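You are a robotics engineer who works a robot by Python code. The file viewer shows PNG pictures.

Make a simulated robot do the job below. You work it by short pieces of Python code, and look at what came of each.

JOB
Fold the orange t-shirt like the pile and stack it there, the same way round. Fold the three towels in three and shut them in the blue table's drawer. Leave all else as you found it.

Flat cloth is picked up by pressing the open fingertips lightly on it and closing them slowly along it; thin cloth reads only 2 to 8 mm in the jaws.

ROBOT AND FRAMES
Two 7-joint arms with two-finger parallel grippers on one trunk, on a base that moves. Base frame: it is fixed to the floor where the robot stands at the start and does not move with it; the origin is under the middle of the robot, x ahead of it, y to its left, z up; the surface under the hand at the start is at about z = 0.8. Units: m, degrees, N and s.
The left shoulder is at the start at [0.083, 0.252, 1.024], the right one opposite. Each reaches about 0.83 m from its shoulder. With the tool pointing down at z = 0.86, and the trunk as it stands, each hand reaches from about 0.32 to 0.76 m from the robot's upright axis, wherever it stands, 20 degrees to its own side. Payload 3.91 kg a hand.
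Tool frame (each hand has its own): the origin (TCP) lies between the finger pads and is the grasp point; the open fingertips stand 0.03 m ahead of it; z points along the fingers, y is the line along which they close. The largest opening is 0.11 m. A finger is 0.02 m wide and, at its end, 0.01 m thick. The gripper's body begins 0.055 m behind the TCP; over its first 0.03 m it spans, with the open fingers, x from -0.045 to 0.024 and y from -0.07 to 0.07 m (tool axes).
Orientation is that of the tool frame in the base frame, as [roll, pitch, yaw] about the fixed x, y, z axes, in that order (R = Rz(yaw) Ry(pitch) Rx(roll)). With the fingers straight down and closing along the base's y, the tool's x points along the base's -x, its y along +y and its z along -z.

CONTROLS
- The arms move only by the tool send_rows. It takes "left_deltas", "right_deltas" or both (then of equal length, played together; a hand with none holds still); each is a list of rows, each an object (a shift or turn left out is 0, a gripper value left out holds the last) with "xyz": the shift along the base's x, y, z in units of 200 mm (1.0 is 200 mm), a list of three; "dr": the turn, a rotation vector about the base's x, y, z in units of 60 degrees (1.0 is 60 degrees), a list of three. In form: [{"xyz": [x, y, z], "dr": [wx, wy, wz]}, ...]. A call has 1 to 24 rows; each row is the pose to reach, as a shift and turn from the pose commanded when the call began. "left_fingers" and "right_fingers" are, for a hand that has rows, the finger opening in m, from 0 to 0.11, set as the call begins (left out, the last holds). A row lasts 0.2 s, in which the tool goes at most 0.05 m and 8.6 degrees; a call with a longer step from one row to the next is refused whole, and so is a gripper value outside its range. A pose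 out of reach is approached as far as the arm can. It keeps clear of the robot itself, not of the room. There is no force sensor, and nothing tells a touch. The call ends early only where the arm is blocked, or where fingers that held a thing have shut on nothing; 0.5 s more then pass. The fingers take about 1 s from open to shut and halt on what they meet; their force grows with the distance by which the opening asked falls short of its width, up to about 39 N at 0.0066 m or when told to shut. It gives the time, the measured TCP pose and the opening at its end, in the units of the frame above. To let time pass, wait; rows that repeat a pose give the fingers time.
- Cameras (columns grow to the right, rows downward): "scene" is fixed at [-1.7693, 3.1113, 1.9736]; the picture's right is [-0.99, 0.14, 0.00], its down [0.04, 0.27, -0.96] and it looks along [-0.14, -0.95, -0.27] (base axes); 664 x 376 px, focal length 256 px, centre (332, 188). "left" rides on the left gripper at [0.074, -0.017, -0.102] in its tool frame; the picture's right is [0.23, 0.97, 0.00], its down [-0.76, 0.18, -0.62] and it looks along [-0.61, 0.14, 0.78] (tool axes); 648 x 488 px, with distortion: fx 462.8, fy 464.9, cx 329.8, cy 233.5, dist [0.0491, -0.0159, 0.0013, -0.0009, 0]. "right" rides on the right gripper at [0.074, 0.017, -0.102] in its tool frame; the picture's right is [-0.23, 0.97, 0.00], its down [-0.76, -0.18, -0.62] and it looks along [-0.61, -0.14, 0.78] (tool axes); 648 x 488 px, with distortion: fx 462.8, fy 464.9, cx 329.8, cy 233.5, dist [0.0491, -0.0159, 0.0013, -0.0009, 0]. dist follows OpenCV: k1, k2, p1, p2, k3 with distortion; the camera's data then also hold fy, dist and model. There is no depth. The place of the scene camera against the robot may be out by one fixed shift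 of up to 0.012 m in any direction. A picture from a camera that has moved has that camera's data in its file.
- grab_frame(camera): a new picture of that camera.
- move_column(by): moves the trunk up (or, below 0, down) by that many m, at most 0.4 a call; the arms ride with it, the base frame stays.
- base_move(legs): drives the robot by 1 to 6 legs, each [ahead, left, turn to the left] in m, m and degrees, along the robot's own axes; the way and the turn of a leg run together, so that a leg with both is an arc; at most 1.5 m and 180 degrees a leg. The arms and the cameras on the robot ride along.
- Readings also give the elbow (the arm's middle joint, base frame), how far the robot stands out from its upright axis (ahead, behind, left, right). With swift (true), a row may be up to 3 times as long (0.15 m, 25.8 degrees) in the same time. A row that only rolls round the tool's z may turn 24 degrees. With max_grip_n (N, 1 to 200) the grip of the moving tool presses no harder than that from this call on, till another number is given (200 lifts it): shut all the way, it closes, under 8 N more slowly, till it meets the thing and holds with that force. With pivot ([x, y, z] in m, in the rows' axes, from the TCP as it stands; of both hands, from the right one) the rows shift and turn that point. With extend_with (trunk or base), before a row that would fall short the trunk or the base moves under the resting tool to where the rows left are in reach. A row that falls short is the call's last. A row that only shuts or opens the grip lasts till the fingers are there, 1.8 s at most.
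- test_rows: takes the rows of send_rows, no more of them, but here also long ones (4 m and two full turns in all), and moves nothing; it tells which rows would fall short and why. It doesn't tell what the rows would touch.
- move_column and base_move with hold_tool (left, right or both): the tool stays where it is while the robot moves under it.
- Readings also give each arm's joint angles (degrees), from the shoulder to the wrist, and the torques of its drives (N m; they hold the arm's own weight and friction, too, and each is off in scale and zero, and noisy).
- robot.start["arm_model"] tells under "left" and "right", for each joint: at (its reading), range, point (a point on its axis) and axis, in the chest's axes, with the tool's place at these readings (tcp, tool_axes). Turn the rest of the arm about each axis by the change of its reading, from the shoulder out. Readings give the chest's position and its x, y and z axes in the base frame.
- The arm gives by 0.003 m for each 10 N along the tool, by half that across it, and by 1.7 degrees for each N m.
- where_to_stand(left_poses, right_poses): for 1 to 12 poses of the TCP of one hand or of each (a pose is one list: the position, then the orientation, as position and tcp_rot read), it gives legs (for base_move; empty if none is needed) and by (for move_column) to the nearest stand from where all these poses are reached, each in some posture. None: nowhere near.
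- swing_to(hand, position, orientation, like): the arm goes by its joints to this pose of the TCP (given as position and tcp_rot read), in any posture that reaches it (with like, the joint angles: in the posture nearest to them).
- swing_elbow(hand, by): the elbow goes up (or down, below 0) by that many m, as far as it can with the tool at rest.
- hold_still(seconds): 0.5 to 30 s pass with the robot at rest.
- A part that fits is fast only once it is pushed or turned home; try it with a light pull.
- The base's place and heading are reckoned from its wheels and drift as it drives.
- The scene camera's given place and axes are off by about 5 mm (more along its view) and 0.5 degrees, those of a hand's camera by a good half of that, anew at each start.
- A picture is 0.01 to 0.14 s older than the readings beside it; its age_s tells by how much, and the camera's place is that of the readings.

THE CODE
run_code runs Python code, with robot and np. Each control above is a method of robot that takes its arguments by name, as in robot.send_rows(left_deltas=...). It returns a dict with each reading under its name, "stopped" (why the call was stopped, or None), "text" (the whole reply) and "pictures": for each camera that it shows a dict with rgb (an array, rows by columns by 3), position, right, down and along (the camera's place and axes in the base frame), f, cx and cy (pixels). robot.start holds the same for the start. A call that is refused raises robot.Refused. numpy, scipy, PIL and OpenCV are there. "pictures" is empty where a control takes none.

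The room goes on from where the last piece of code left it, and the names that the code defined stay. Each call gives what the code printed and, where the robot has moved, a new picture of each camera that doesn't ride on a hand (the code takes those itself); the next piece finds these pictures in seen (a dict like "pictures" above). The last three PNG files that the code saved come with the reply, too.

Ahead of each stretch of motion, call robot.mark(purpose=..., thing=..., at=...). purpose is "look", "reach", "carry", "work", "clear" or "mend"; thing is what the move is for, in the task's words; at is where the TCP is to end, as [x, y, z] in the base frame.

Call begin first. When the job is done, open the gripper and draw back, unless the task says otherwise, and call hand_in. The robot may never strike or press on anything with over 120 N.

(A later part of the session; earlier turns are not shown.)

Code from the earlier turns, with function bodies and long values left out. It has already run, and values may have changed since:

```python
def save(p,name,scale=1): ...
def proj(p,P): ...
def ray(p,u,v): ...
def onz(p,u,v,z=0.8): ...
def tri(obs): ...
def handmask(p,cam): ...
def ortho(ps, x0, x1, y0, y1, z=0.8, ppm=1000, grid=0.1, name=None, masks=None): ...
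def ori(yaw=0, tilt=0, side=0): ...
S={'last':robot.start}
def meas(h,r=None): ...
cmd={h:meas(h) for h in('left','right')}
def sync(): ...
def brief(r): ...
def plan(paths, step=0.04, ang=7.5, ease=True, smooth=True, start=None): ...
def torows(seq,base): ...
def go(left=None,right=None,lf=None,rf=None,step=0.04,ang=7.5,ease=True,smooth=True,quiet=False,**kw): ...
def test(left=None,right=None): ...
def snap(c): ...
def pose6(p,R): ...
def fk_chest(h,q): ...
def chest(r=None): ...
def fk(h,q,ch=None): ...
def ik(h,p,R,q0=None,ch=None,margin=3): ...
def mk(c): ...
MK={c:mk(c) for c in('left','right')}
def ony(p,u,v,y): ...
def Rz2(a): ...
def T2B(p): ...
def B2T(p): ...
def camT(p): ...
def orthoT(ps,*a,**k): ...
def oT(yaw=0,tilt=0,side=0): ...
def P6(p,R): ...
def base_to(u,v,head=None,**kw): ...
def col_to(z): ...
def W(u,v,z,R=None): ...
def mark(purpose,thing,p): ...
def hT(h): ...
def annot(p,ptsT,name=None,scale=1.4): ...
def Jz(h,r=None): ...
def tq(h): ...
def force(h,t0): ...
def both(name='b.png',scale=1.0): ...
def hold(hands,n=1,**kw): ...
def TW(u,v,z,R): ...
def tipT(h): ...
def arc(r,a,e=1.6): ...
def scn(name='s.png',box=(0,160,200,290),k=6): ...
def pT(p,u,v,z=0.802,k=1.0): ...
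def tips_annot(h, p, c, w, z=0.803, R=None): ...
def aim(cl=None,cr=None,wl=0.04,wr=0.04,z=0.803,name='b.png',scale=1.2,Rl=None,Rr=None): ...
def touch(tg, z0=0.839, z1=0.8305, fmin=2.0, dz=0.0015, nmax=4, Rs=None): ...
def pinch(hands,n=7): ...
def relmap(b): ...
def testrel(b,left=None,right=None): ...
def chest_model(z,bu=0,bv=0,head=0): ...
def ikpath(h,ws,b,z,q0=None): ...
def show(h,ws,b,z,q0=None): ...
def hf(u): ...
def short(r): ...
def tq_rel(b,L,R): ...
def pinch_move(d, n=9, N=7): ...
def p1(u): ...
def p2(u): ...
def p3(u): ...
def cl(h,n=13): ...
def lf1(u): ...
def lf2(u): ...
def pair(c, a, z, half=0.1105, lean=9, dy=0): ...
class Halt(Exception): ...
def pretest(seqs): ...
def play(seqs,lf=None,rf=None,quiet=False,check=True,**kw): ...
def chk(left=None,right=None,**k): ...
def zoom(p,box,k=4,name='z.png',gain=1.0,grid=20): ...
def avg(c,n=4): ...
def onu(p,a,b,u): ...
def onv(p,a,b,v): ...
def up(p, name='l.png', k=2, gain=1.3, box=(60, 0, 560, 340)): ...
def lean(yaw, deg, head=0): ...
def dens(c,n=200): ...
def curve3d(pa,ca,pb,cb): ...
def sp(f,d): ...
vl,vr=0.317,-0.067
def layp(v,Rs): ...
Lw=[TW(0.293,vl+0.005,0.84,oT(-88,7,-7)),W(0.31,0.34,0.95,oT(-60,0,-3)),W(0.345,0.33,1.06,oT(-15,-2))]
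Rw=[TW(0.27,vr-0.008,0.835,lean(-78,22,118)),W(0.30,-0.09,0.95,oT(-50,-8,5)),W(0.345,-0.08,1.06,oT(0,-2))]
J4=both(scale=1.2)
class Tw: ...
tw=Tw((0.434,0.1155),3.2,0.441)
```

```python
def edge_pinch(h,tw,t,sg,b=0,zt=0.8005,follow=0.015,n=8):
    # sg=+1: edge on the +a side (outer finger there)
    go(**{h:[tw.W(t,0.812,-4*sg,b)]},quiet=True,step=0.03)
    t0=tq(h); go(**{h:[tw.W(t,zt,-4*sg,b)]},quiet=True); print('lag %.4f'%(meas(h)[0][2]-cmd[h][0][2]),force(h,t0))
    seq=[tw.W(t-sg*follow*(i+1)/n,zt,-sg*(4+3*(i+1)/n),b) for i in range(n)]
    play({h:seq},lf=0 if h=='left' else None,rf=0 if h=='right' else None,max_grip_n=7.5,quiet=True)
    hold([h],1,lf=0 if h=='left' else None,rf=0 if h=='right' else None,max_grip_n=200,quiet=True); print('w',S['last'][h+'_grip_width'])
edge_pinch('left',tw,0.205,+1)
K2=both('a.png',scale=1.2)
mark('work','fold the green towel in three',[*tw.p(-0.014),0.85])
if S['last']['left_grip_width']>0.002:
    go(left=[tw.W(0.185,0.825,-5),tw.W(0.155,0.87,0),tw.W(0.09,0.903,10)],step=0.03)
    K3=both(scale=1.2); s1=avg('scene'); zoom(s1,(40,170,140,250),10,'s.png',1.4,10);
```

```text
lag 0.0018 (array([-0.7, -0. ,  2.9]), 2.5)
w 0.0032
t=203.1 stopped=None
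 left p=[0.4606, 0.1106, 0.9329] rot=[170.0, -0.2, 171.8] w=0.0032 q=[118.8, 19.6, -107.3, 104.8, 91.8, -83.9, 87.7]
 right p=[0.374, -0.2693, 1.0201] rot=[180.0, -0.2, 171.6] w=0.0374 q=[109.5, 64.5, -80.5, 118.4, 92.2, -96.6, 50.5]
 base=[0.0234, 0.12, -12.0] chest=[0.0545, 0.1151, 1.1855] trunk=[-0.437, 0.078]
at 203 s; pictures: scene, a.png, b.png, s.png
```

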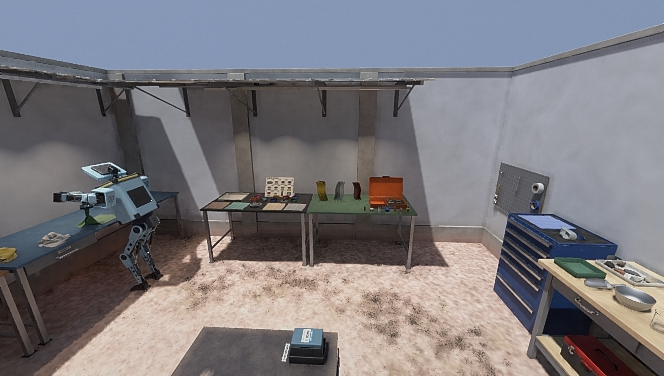

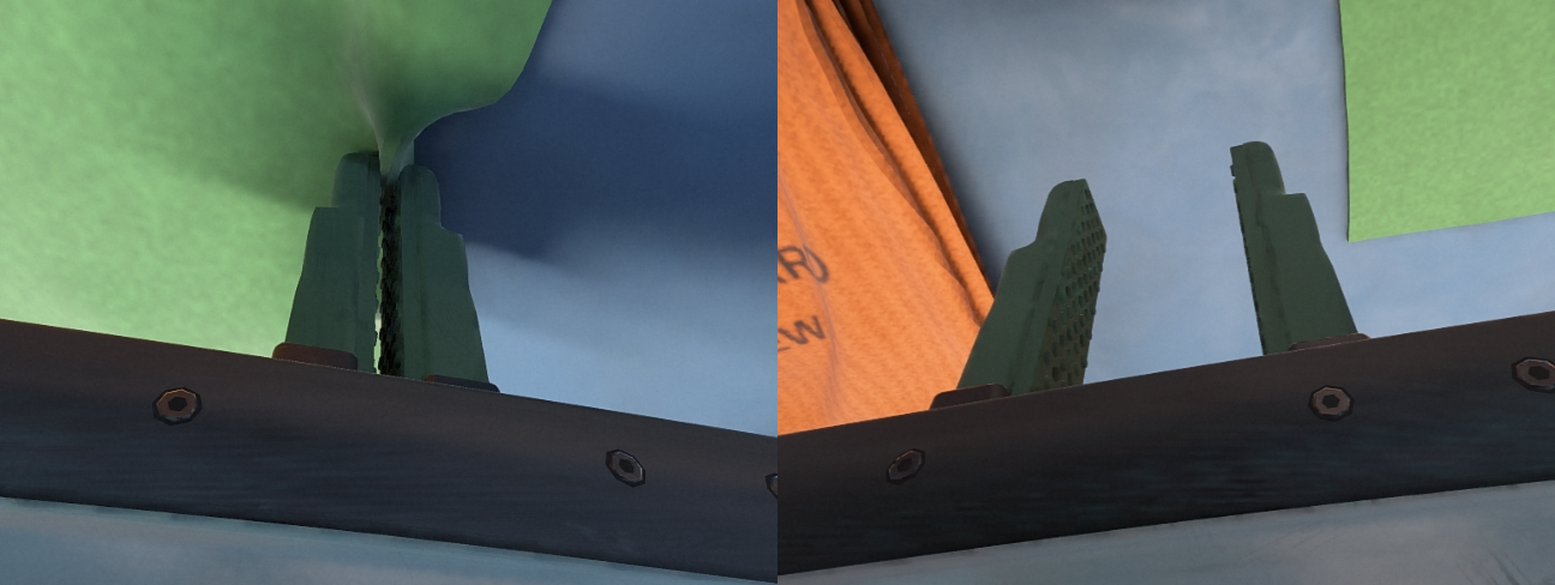

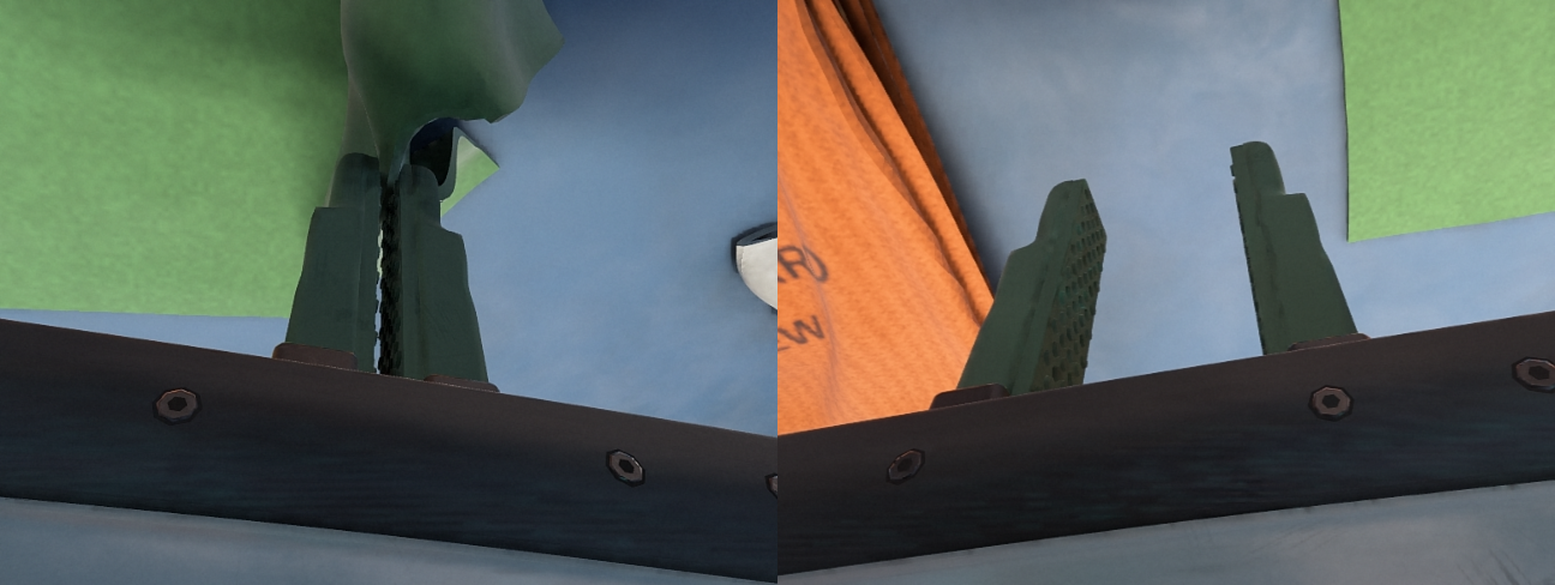

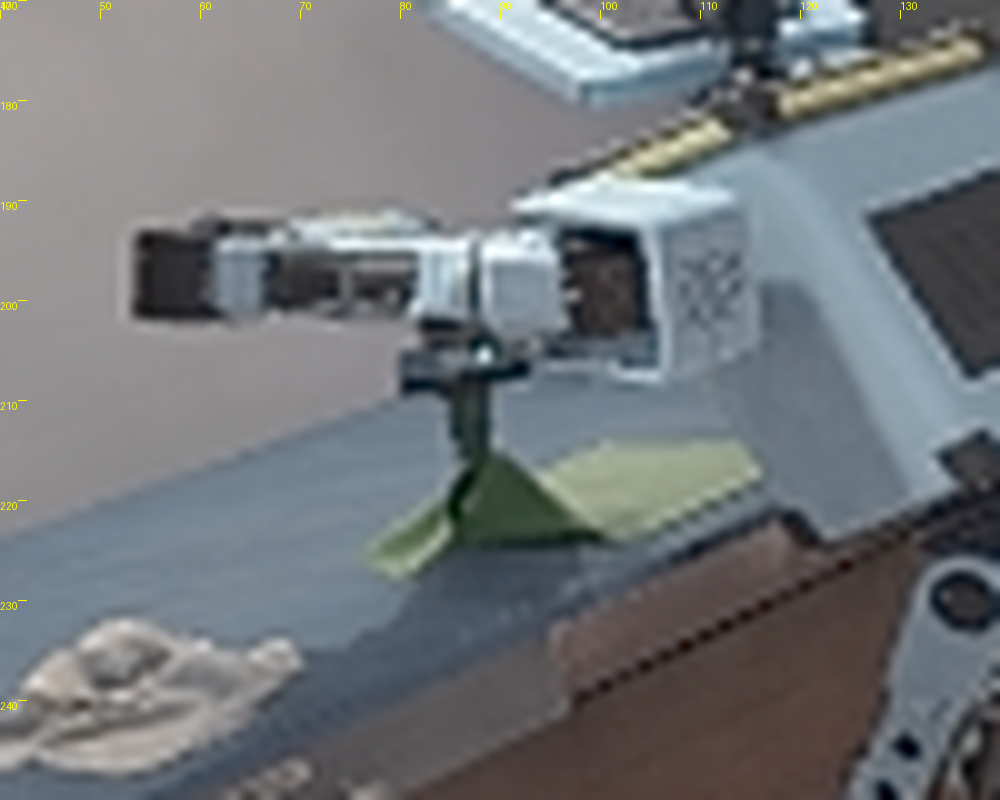

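```python
mark('mend','green towel',[*tw.p(0.2),0.84])
go(left=[tw.W(0.155,0.87,0),tw.W(0.185,0.83,-5),tw.W(0.197,0.812,-6)],step=0.03,quiet=True)
go(left=[tw.W(0.2,0.812,-6),tw.W(0.222,0.816,-4),tw.W(0.225,0.85,0),W(0.36,0.33,0.98,oT(3,-6))],lf=0.038,step=0.025,quiet=True)
K4=both(scale=1.2); s1=avg('scene'); zoom(s1,(40,170,140,250),10,'s.png',1.4,10);
orthoT([K4['left']],0.22,0.72,0.0,0.55,z=0.804,ppm=1500,grid=0.05,name='o.png');
```

```text
at 208 s; pictures: scene, b.png, s.png, o.png
```

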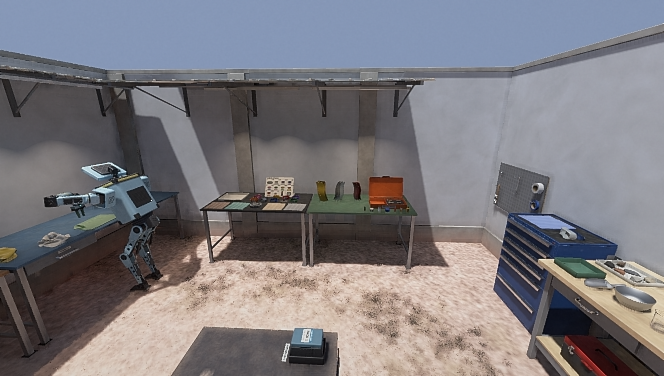

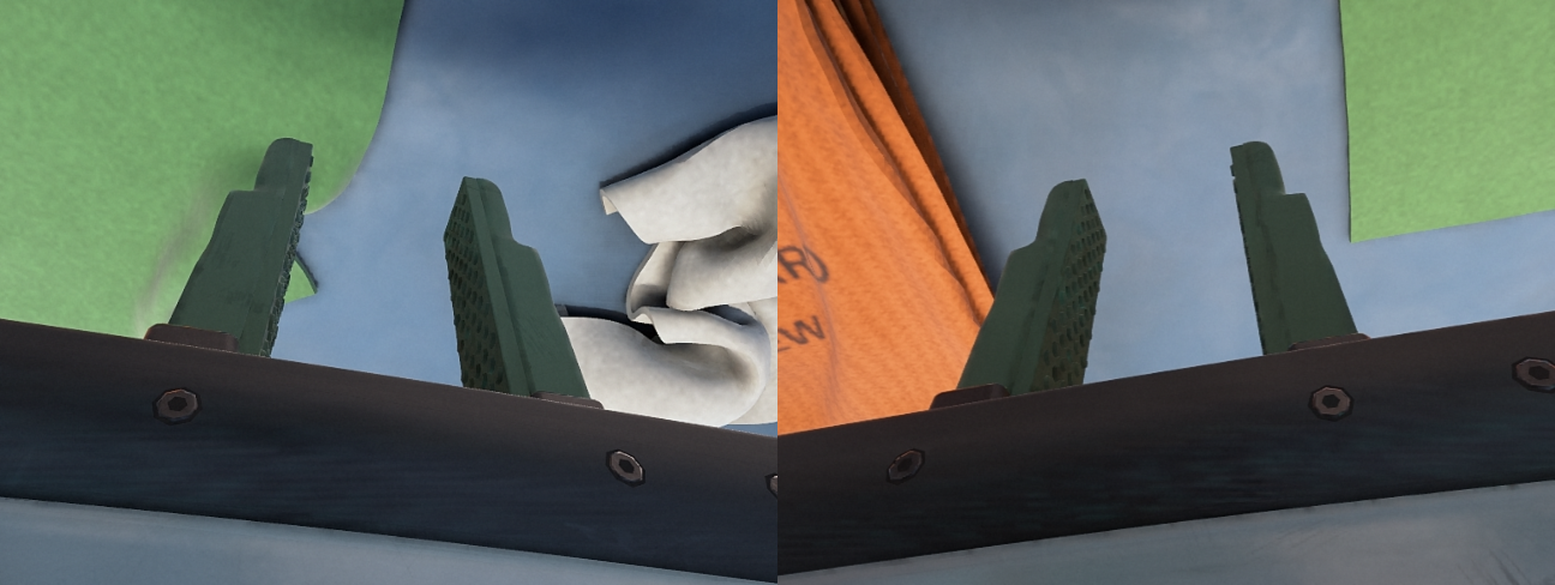

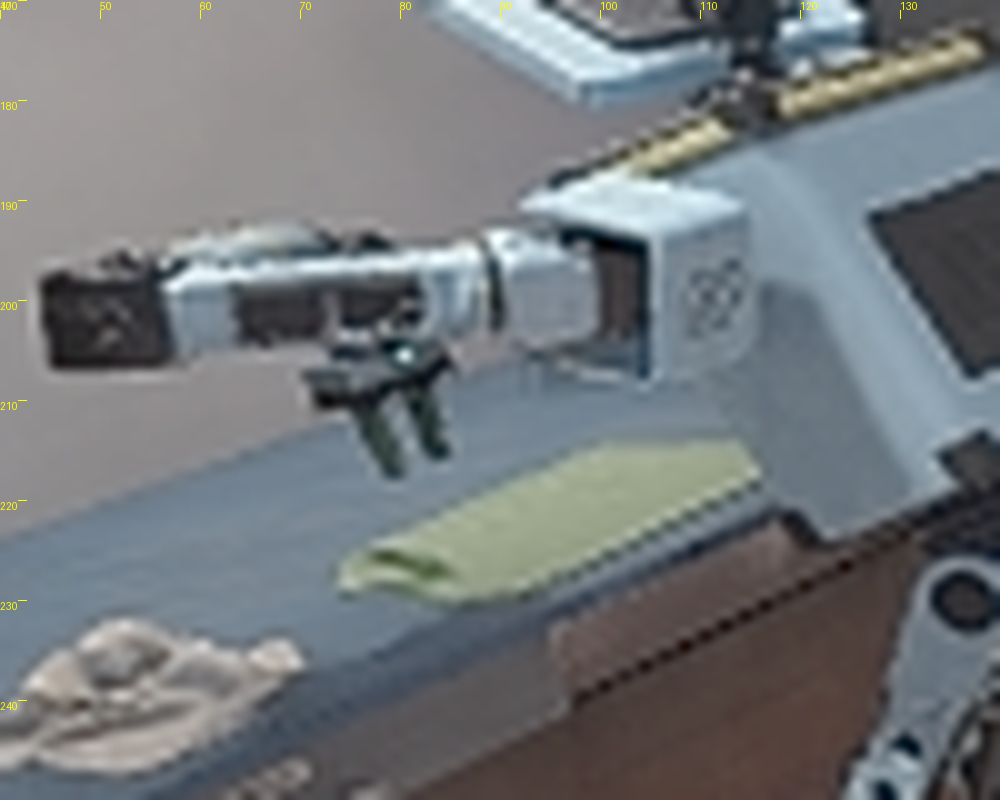

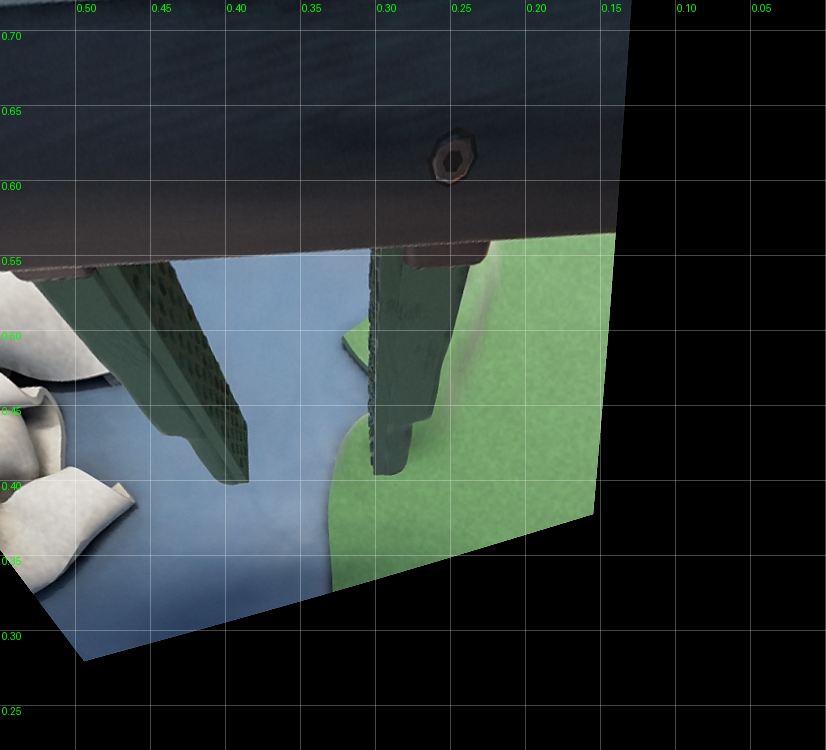

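```python
B_=0.118
def f1(b): return [tw.W(0.204,0.85,-4,b),tw.W(0.204,0.80,-4,b),tw.W(0.19,0.84,-3,b),tw.W(0.135,0.888,4,b)]
def f2(b): return [tw.W(0.04,0.888,4,b),tw.W(0.005,0.855,16,b),tw.W(-0.014,0.826,28,b),tw.W(-0.05,0.826,18,b),tw.W(-0.085,0.845,6,b)]
for bb in[(-0.01,0.19,0),(0.0,0.2,0),(0.0,0.22,0),(0.01,0.21,0)]:
    tq_rel(bb,f1(-B_),f1(B_))
    tq_rel((bb[0],bb[1]-0.095,0),f2(-B_),f2(B_))
```

```text
(-0.01, 0.19, 0) right hand would fall short: row 1, 2, 3 (row 1: the arm would meet the robot's body; short by 0.03 m and 0.0 degrees
(-0.01, 0.095, 0) every row is in reach
(0.0, 0.2, 0) right hand would fall short: row 1, 2, 3 (row 1: the arm would meet the robot's body; short by 0.017 m and 0.0 degrees
(0.0, 0.10500000000000001, 0) every row is in reach
(0.0, 0.22, 0) right hand would fall short: row 2 (row 2: the arm would meet the robot's body; short by 0.039 m and 0.0 degrees
(0.0, 0.125, 0) every row is in reach
(0.01, 0.21, 0) right hand would fall short: row 2 (row 2: the arm would meet the robot's body; short by 0.045 m and 0.0 degrees
(0.01, 0.11499999999999999, 0) every row is in reach
at 208 s; pictures: scene
```

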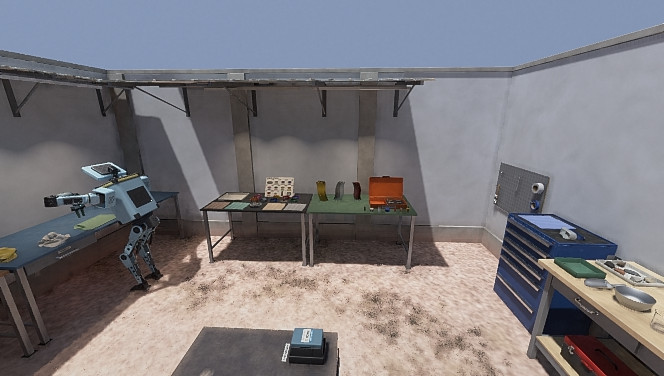

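```python
def f1(b): return [tw.W(0.204,0.85,-4,b),tw.W(0.204,0.80,-4,b),tw.W(0.19,0.80,-7,b),tw.W(0.185,0.84,-3,b),tw.W(0.145,0.885,4,b)]
def f2(b): return [tw.W(0.03,0.885,4,b),tw.W(0.005,0.855,16,b),tw.W(-0.014,0.826,28,b),tw.W(-0.05,0.826,18,b),tw.W(-0.085,0.845,6,b)]
for bb in[(0.0,0.25,0),(0.02,0.25,0),(0.02,0.27,0)]:
    tq_rel(bb,f1(-B_),f1(B_))
    tq_rel((bb[0],bb[1]-0.115,0),f2(-B_),f2(B_))
def g1(b): return [tw.W(-0.204,0.85,4,b),tw.W(-0.204,0.80,4,b),tw.W(-0.19,0.80,7,b),tw.W(-0.185,0.84,3,b),tw.W(-0.145,0.885,-4,b)]
def g2(b): return [tw.W(-0.02,0.885,-4,b),tw.W(0.01,0.86,-16,b),tw.W(0.032,0.83,-28,b),tw.W(0.07,0.83,-18,b),tw.W(0.1,0.85,-6,b)]
for bb in[(0.02,-0.02,0),(0.03,-0.03,0),(0.04,-0.02,0)]:
    tq_rel(bb,g1(B_),g1(-B_))
    tq_rel((bb[0],bb[1]+0.125,0),g2(B_),g2(-B_))
```

```text
(0.0, 0.25, 0) every row is in reach
(0.0, 0.135, 0) every row is in reach
(0.02, 0.25, 0) every row is in reach
(0.02, 0.135, 0) every row is in reach
(0.02, 0.27, 0) every row is in reach
(0.02, 0.15500000000000003, 0) every row is in reach
(0.02, -0.02, 0) every row is in reach
(0.02, 0.105, 0) every row is in reach
(0.03, -0.03, 0) every row is in reach
(0.03, 0.095, 0) every row is in reach
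(0.04, -0.02, 0) every row is in reach
(0.04, 0.105, 0) every row is in reach
at 208 s; pictures: scene
```

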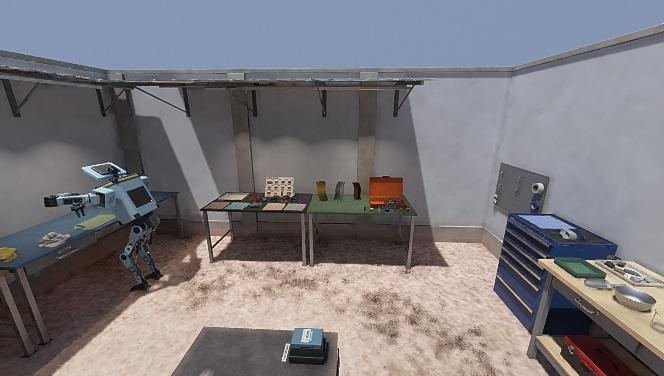

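```python
mark('reach','both left corners of the green towel',[0.41,0.305,0.832])
base_to(0.012,0.255)
gl=[0.31,0.307]; gr=[0.50,0.305]
go(left=[TW(0.33,0.37,0.92,oT(3,0,-2)),TW(*gl,0.85,oT(3,0,-4))],right=[TW(0.48,0.12,0.95,oT(3,0,0)),TW(0.52,0.30,0.865,oT(0,-3,-4))],quiet=True,step=0.045)
K5=aim(gl,gr,0.038,0.038)
```

```text
base T [0.011 0.256 0.   ] -11.4 None
at 212 s; pictures: scene, b.png
```

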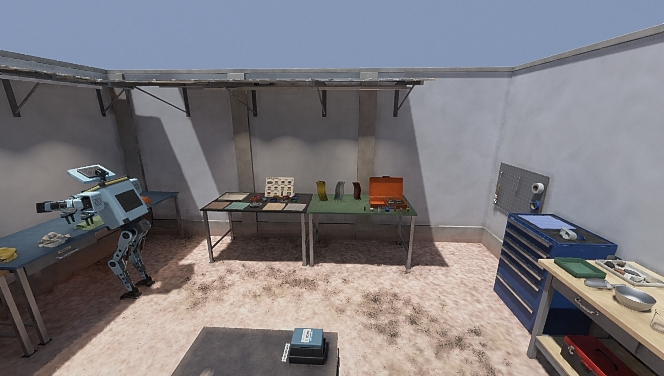

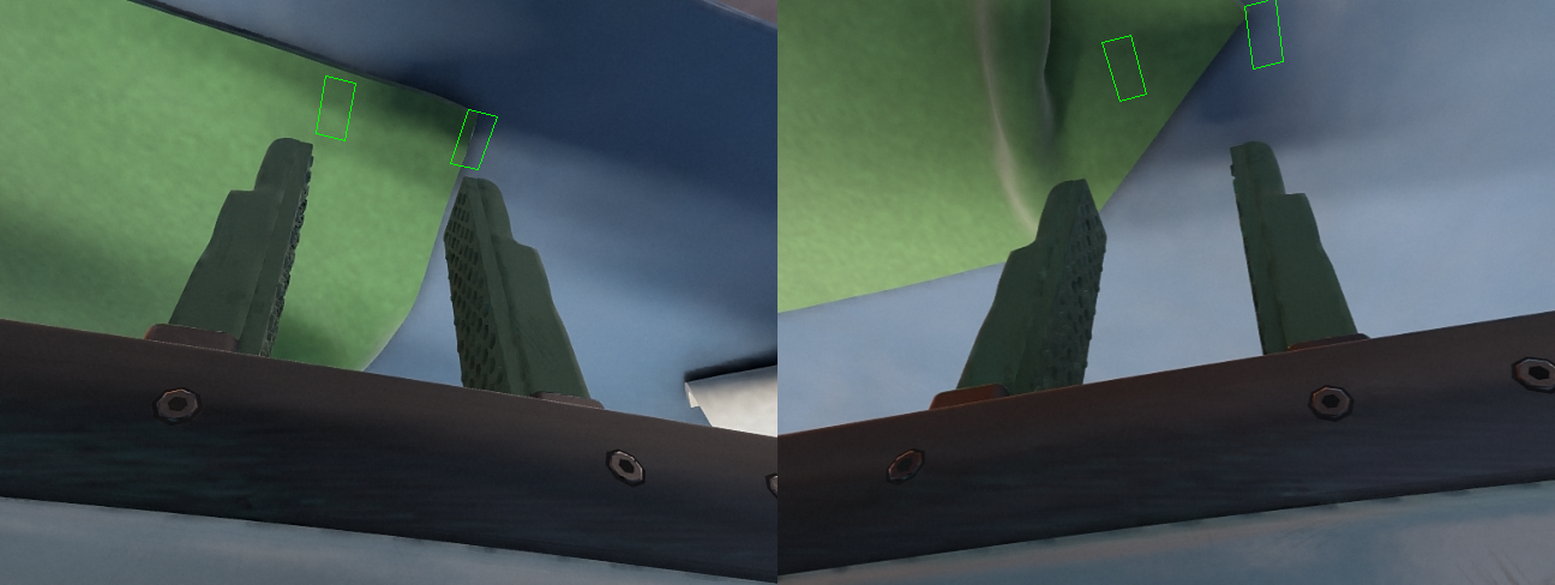

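```python
def pinch2(tg,zt=0.8005,n=8,follow=0.015,z0=0.812):
    # tg: {hand:(centre,yaw,sg)}; sg=+1: the outer finger is on the hand's left; the hand follows inward as it closes
    def w(h,z,f=0):
        c,yaw,sg=tg[h]; l=np.array([-np.sin(np.radians(yaw)),np.cos(np.radians(yaw))])
        return TW(*(np.array(c)-sg*l*follow*f),z,oT(yaw,0,-sg*(4+3*f)))
    go(**{h:[w(h,z0)] for h in tg},quiet=True,step=0.03)
    t0={h:tq(h) for h in tg}; go(**{h:[w(h,zt)] for h in tg},quiet=True)
    for h in tg: print(h,'lag %.4f'%(meas(h)[0][2]-cmd[h][0][2]),force(h,t0[h]))
    f=dict(lf=0 if 'left' in tg else None,rf=0 if 'right' in tg else None)
    play({h:[w(h,zt,(i+1)/n) for i in range(n)] for h in tg},max_grip_n=7.5,quiet=True,**f)
    hold(list(tg),1,max_grip_n=200,quiet=True,**f); ws=[S['last'][h+'_grip_width'] for h in tg]; print('w',ws); return min(ws)>0.002
ok=pinch2({'left':([0.319,0.309],3,1),'right':([0.496,0.299],0,1)})
K6=both('a.png',scale=1.2)
mark('work','fold the green towel in three',[*tw.p(-0.014),0.85])
if ok:
    go(left=[TW(0.318,0.294,0.815,oT(3,0,-6)),TW(0.319,0.29,0.845,oT(3,0,-3)),TW(0.321,0.252,0.885,oT(3,0,4))],
       right=[TW(0.515,0.295,0.815,oT(-10,0,-6)),TW(0.535,0.298,0.845,oT(-20,0,-3)),TW(0.541,0.266,0.885,oT(-25,0,4))],step=0.025)
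    K7=both(scale=1.2); s1=avg('scene'); zoom(s1,(40,170,140,250),10,'s.png',1.4,10);
```

```text
left lag 0.0023 (array([0.7, 0.3, 2.8]), 2.9)
right lag 0.0024 (array([-0.5, -0.6,  5.1]), 4.6)
w [0.0041, 0.0043]
t=218.8 stopped=None
 left p=[0.3638, 0.1815, 0.9152] rot=[176.1, 0.0, 171.5] w=0.0038 q=[114.1, 7.9, -104.5, 117.4, 86.3, -80.1, 112.5]
 right p=[0.5814, 0.1521, 0.9153] rot=[176.0, 0.3, 143.8] w=0.0041 q=[100.8, 9.8, -85.5, 77.6, 77.7, -85.9, 92.2]
 base=[0.0615, 0.2489, -11.4] chest=[0.0933, 0.245, 1.1848] trunk=[-0.437, 0.077]
at 219 s; pictures: scene, a.png, b.png, s.png
```

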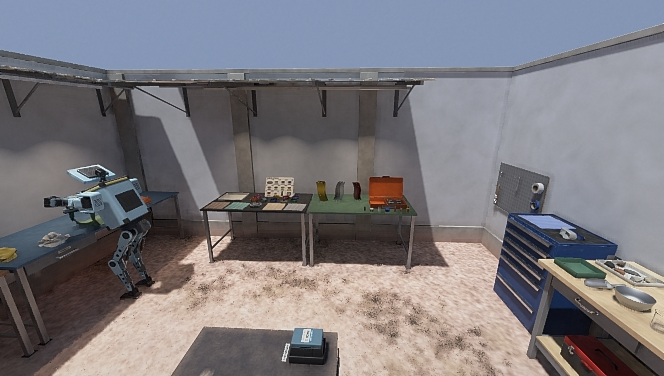

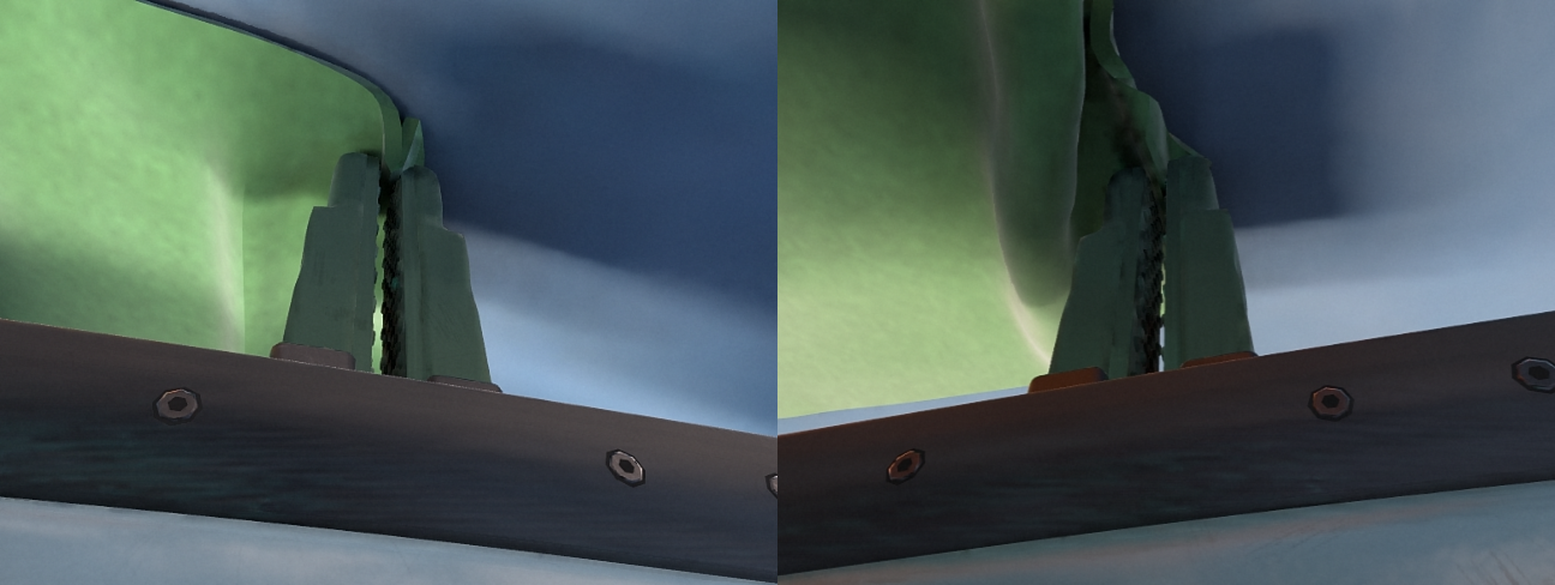

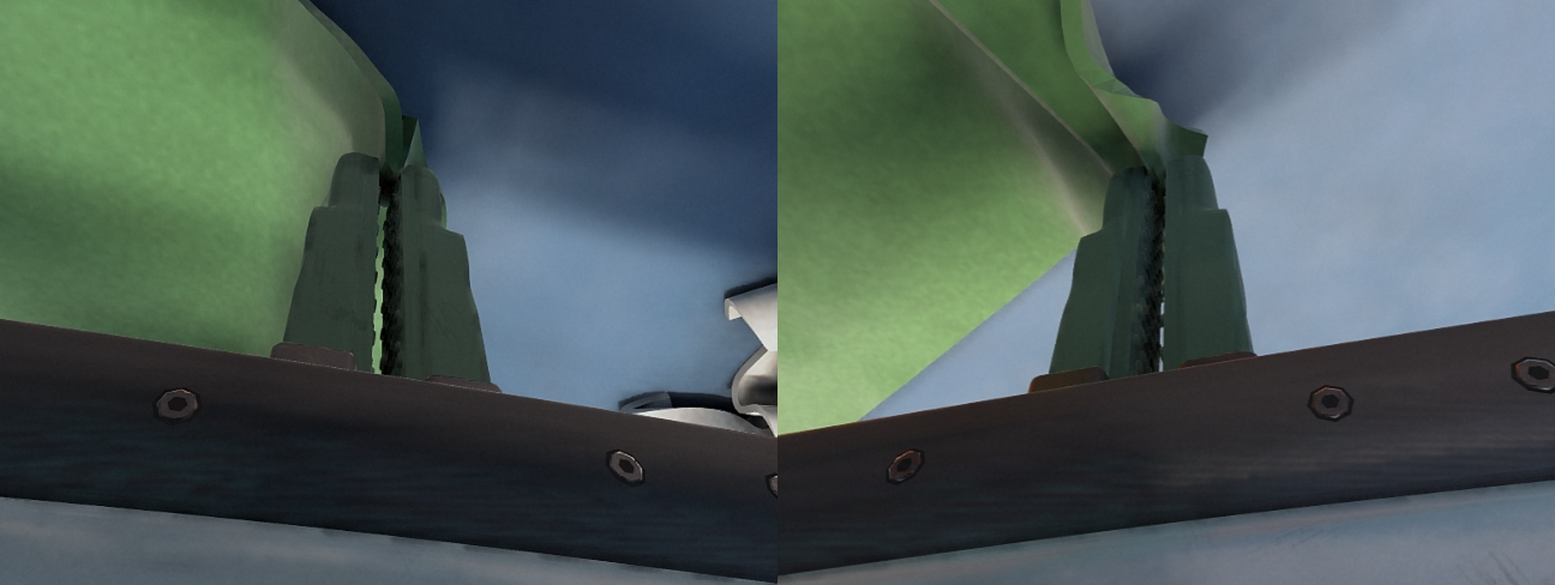

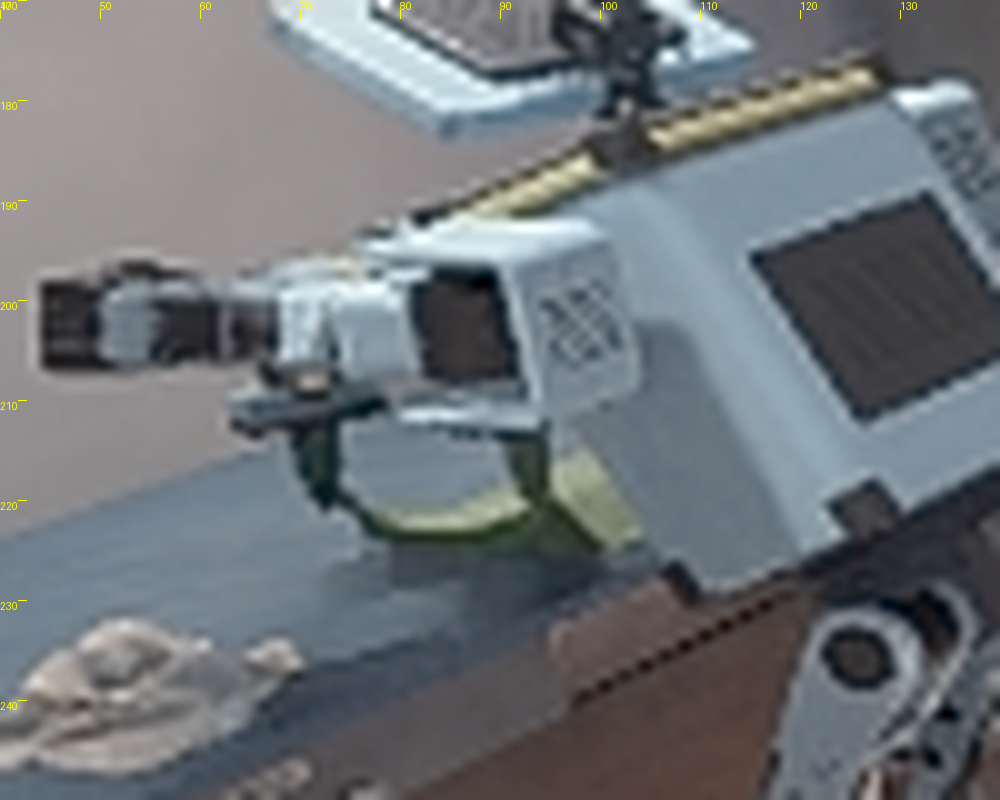

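```python
def base_by(du,dv,**k):
    b=B2T([*S['last']['robot x, y, heading'][:2],0]); return base_to(b[0]+du,b[1]+dv,**k)
base_by(0.006,-0.11)
print(tipT('left'),tipT('right'))
bl,br=-0.108,0.121
def WR(t,z,side,b,yaw): return TW(*tw.p(t,b),z,lean(yaw,side,90+tw.ang))
go(left=[tw.W(0.003,0.858,16,bl),tw.W(-0.016,0.826,28,bl)],right=[WR(0.003,0.858,16,br,-18),WR(-0.016,0.826,28,br,-12)],step=0.02,ang=6)
K8=both('a.png',scale=1.2); s1=avg('scene'); zoom(s1,(40,170,140,250),10,'s.png',1.4,10);
```

```text
base T [0.016 0.151 0.   ] -11.2 None
[0.3264 0.141  0.8852] [0.5465 0.1545 0.8852]
t=222.8 stopped=None
 left p=[0.3366, 0.0131, 0.8527] rot=[152.0, 0.2, 171.9] w=0.0038 q=[106.1, -17.2, -112.4, 85.0, 93.4, -96.0, 106.4]
 right p=[0.5637, -0.0198, 0.8526] rot=[152.7, -6.9, 158.1] w=0.0041 q=[86.0, 25.6, -76.1, 79.9, 85.9, -66.8, 59.7]
 base=[0.0452, 0.1447, -11.2] chest=[0.0763, 0.1355, 1.1858] trunk=[-0.437, 0.078]
at 223 s; pictures: scene, a.png, s.png
```

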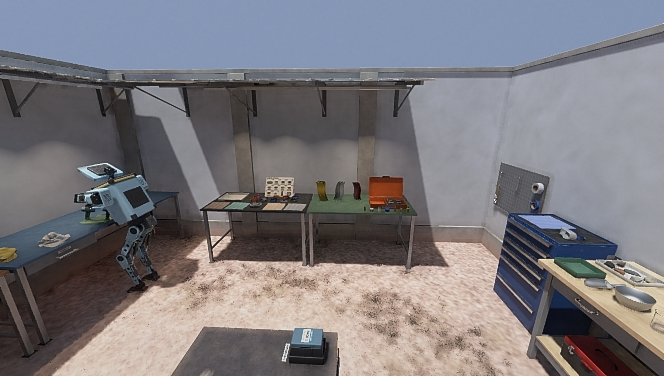

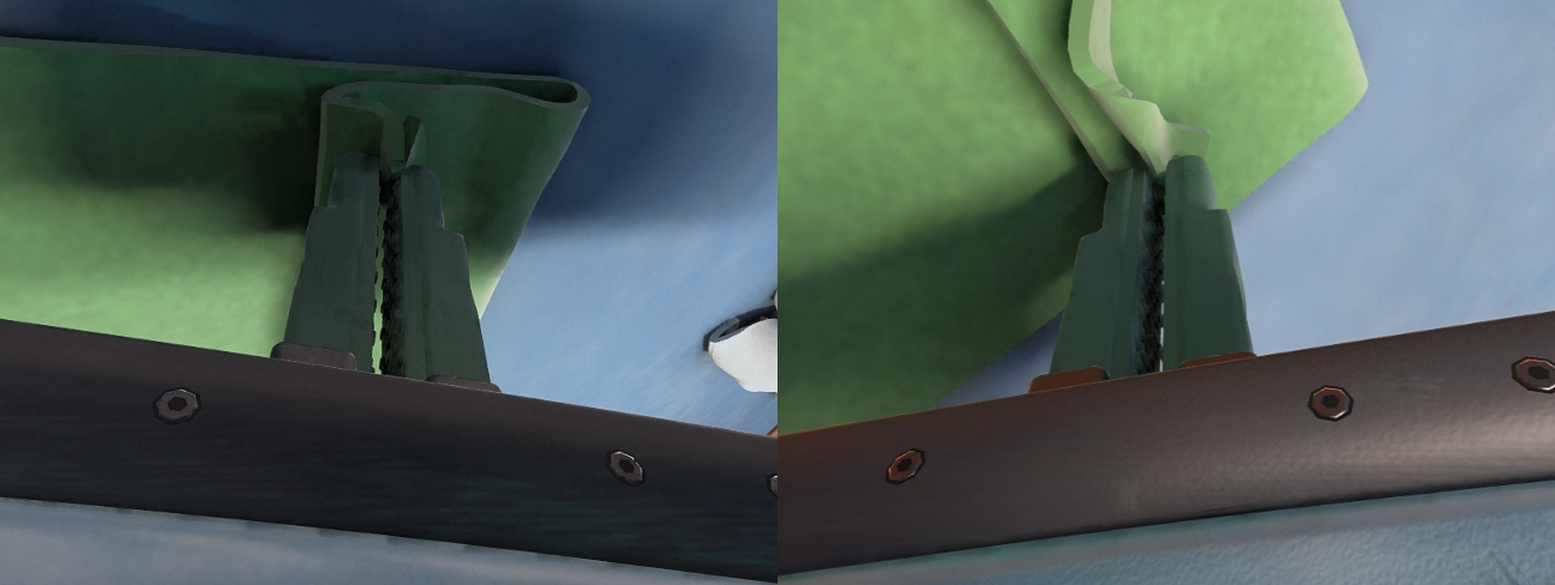

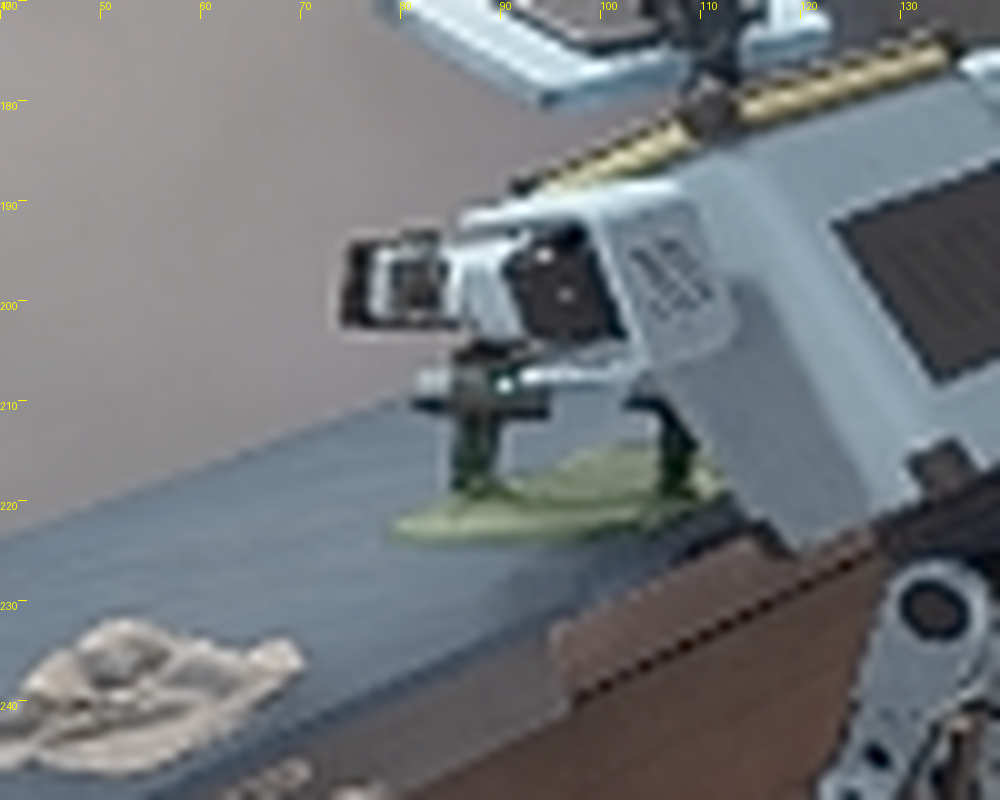

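```python
def tb(tw,p): d=np.array(p[:2])-tw.c; return np.round([d@tw.a,d@tw.b],3)
print('fold near',tb(tw,pT(K8['left'],588,95,0.808,1.2)),'fold far',tb(tw,pT(K8['right'],1367-777.6,85,0.808,1.2)))
mark('clear','green towel',[0.45,0.0,1.0])
go(left=[tw.W(-0.021,0.825,27,bl),tw.W(-0.055,0.823,17,bl),tw.W(-0.09,0.84,4,bl)],right=[WR(-0.021,0.825,27,br,-12),WR(-0.055,0.823,17,br,-8),WR(-0.09,0.84,4,br,-3)],lf=0.038,rf=0.038,step=0.016,ang=5,quiet=True)
go(left=[W(0.335,0.09,0.95,oT(3,-2)),W(0.38,0.19,1.02,oT(3,-4))],right=[W(0.55,-0.03,0.93,oT(3)),W(0.47,-0.10,1.0,oT(3,-2))],step=0.04,quiet=True)
K9=both(scale=1.2)
orthoT([K9['left'],K9['right']],0.22,0.72,-0.25,0.4,z=0.807,ppm=1500,grid=0.05,name='o.png',masks=[MK['left'],MK['right']]);
```

```text
fold near [ 0.066 -0.13 ] fold far [0.063 0.143]
at 227 s; pictures: scene, b.png, o.png
```

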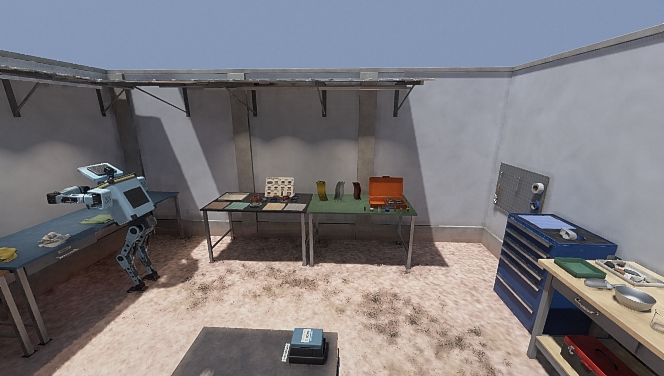

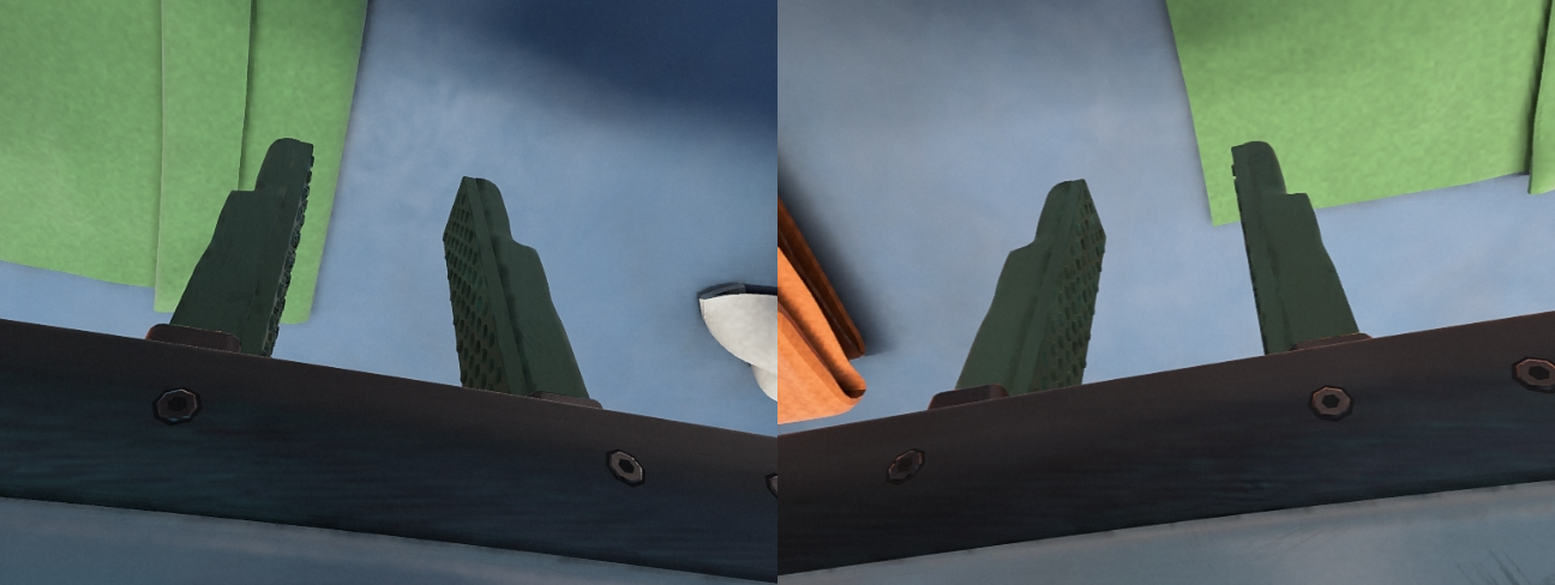

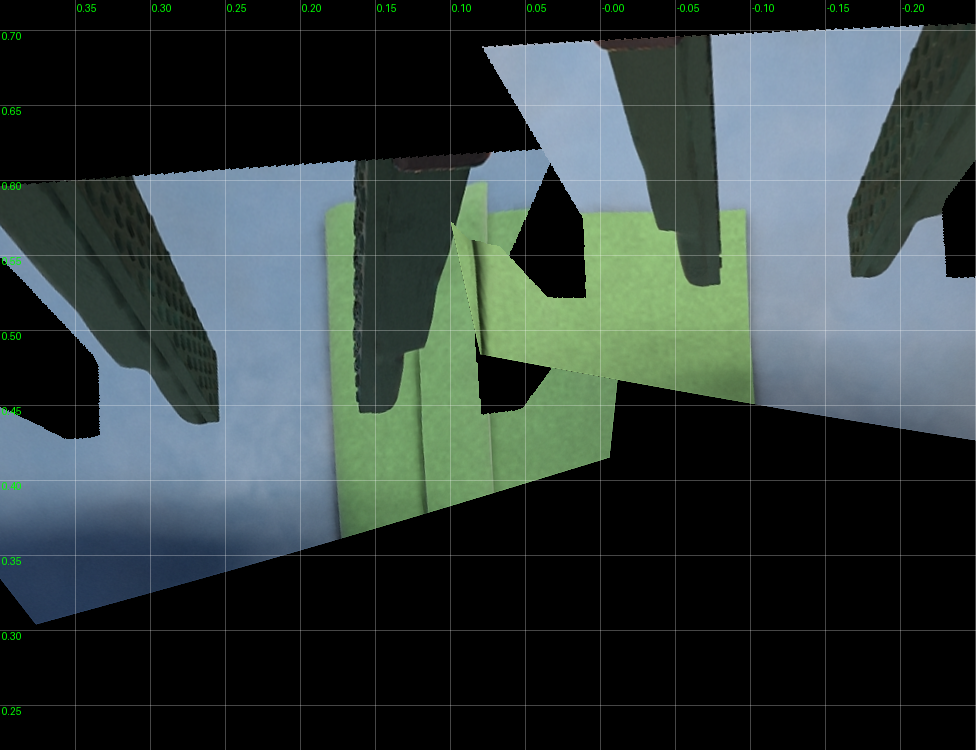

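```python
mark('mend','edge of the green towel',[*tw.p(-0.009),0.84])
bl,br=0.125,-0.105
go(left=[W(0.50,0.19,0.97,oT(3,-2)),tw.W(-0.009,0.86,-2,bl)],right=[W(0.36,-0.04,0.96,oT(3)),tw.W(-0.009,0.86,-2,br)],lf=0.028,rf=0.028,quiet=True)
L1=aim(tw.p(-0.009,bl),tw.p(-0.009,br),0.028,0.028,z=0.809)
```

```text
at 229 s; pictures: scene, b.png
```

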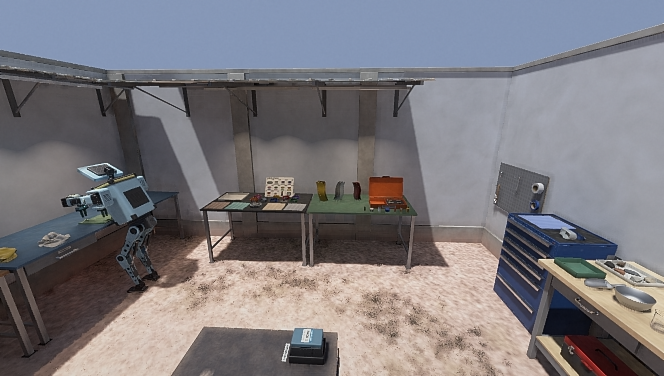

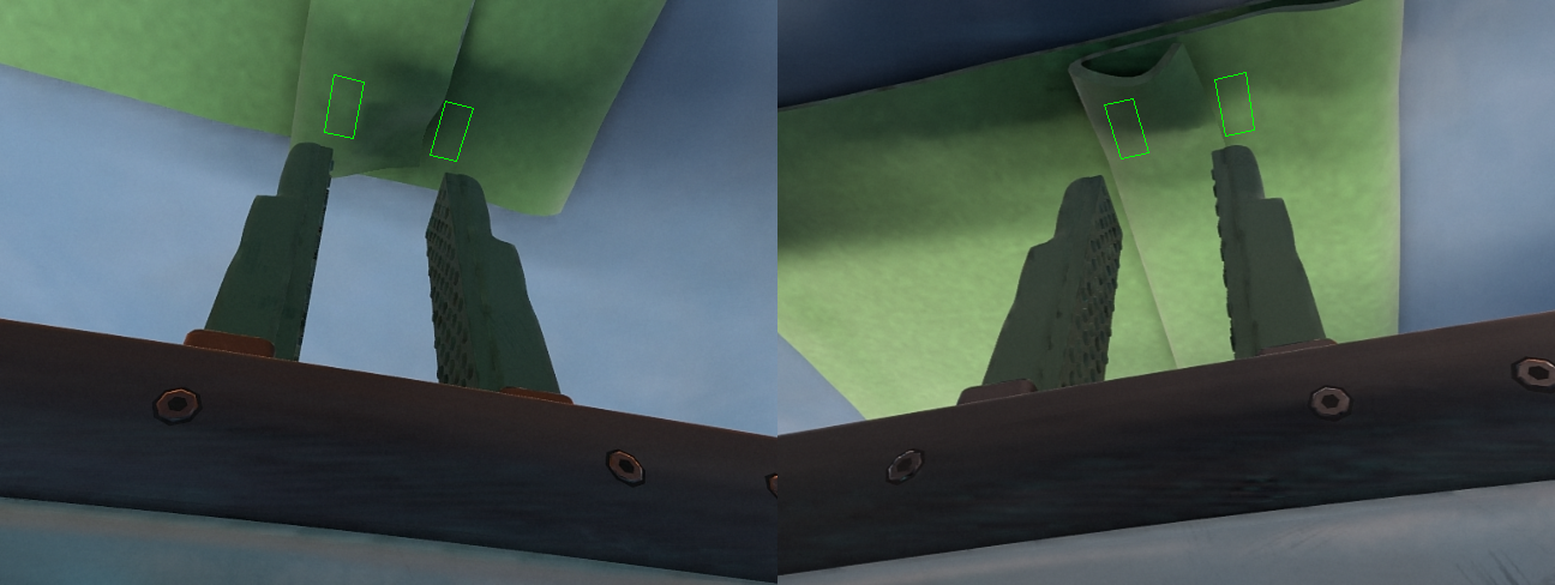

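```python
bl,br=0.122,-0.11
go(left=[tw.W(-0.008,0.822,-2,bl)],right=[tw.W(-0.012,0.822,-2,br)],quiet=True)
t0={h:tq(h) for h in cmd}
go(left=[tw.W(-0.008,0.809,-2,bl)],right=[tw.W(-0.012,0.809,-2,br)],quiet=True)
for h in cmd: print(h,tipT(h),force(h,t0[h]))
L2=both('a.png',scale=1.2)
hold(['left','right'],1,lf=0,rf=0,max_grip_n=7.5,quiet=True)
hold(['left','right'],1,lf=0,rf=0,max_grip_n=200)
L3=both(scale=1.2)
```

```text
left [0.5561 0.1145 0.8097] (array([ 2.1, -3. , -1.8]), 0.3)
right [0.3249 0.0972 0.8103] (array([-0.2,  0.7,  2.4]), 2.6)
t=233.1 stopped=None
 left p=[0.5673, 0.0036, 0.8406] rot=[-177.7, -0.1, 171.7] w=0.0041 q=[101.2, 0.7, -99.4, 61.8, 85.3, -74.2, 65.6]
 right p=[0.338, 0.0323, 0.8405] rot=[-178.0, 0.2, 172.1] w=0.0032 q=[90.0, 21.9, -96.8, 122.2, 64.2, -90.6, 98.5]
 base=[0.0452, 0.1447, -11.2] chest=[0.0765, 0.1353, 1.1843] trunk=[-0.437, 0.078]
at 233 s; pictures: scene, a.png, b.png
```

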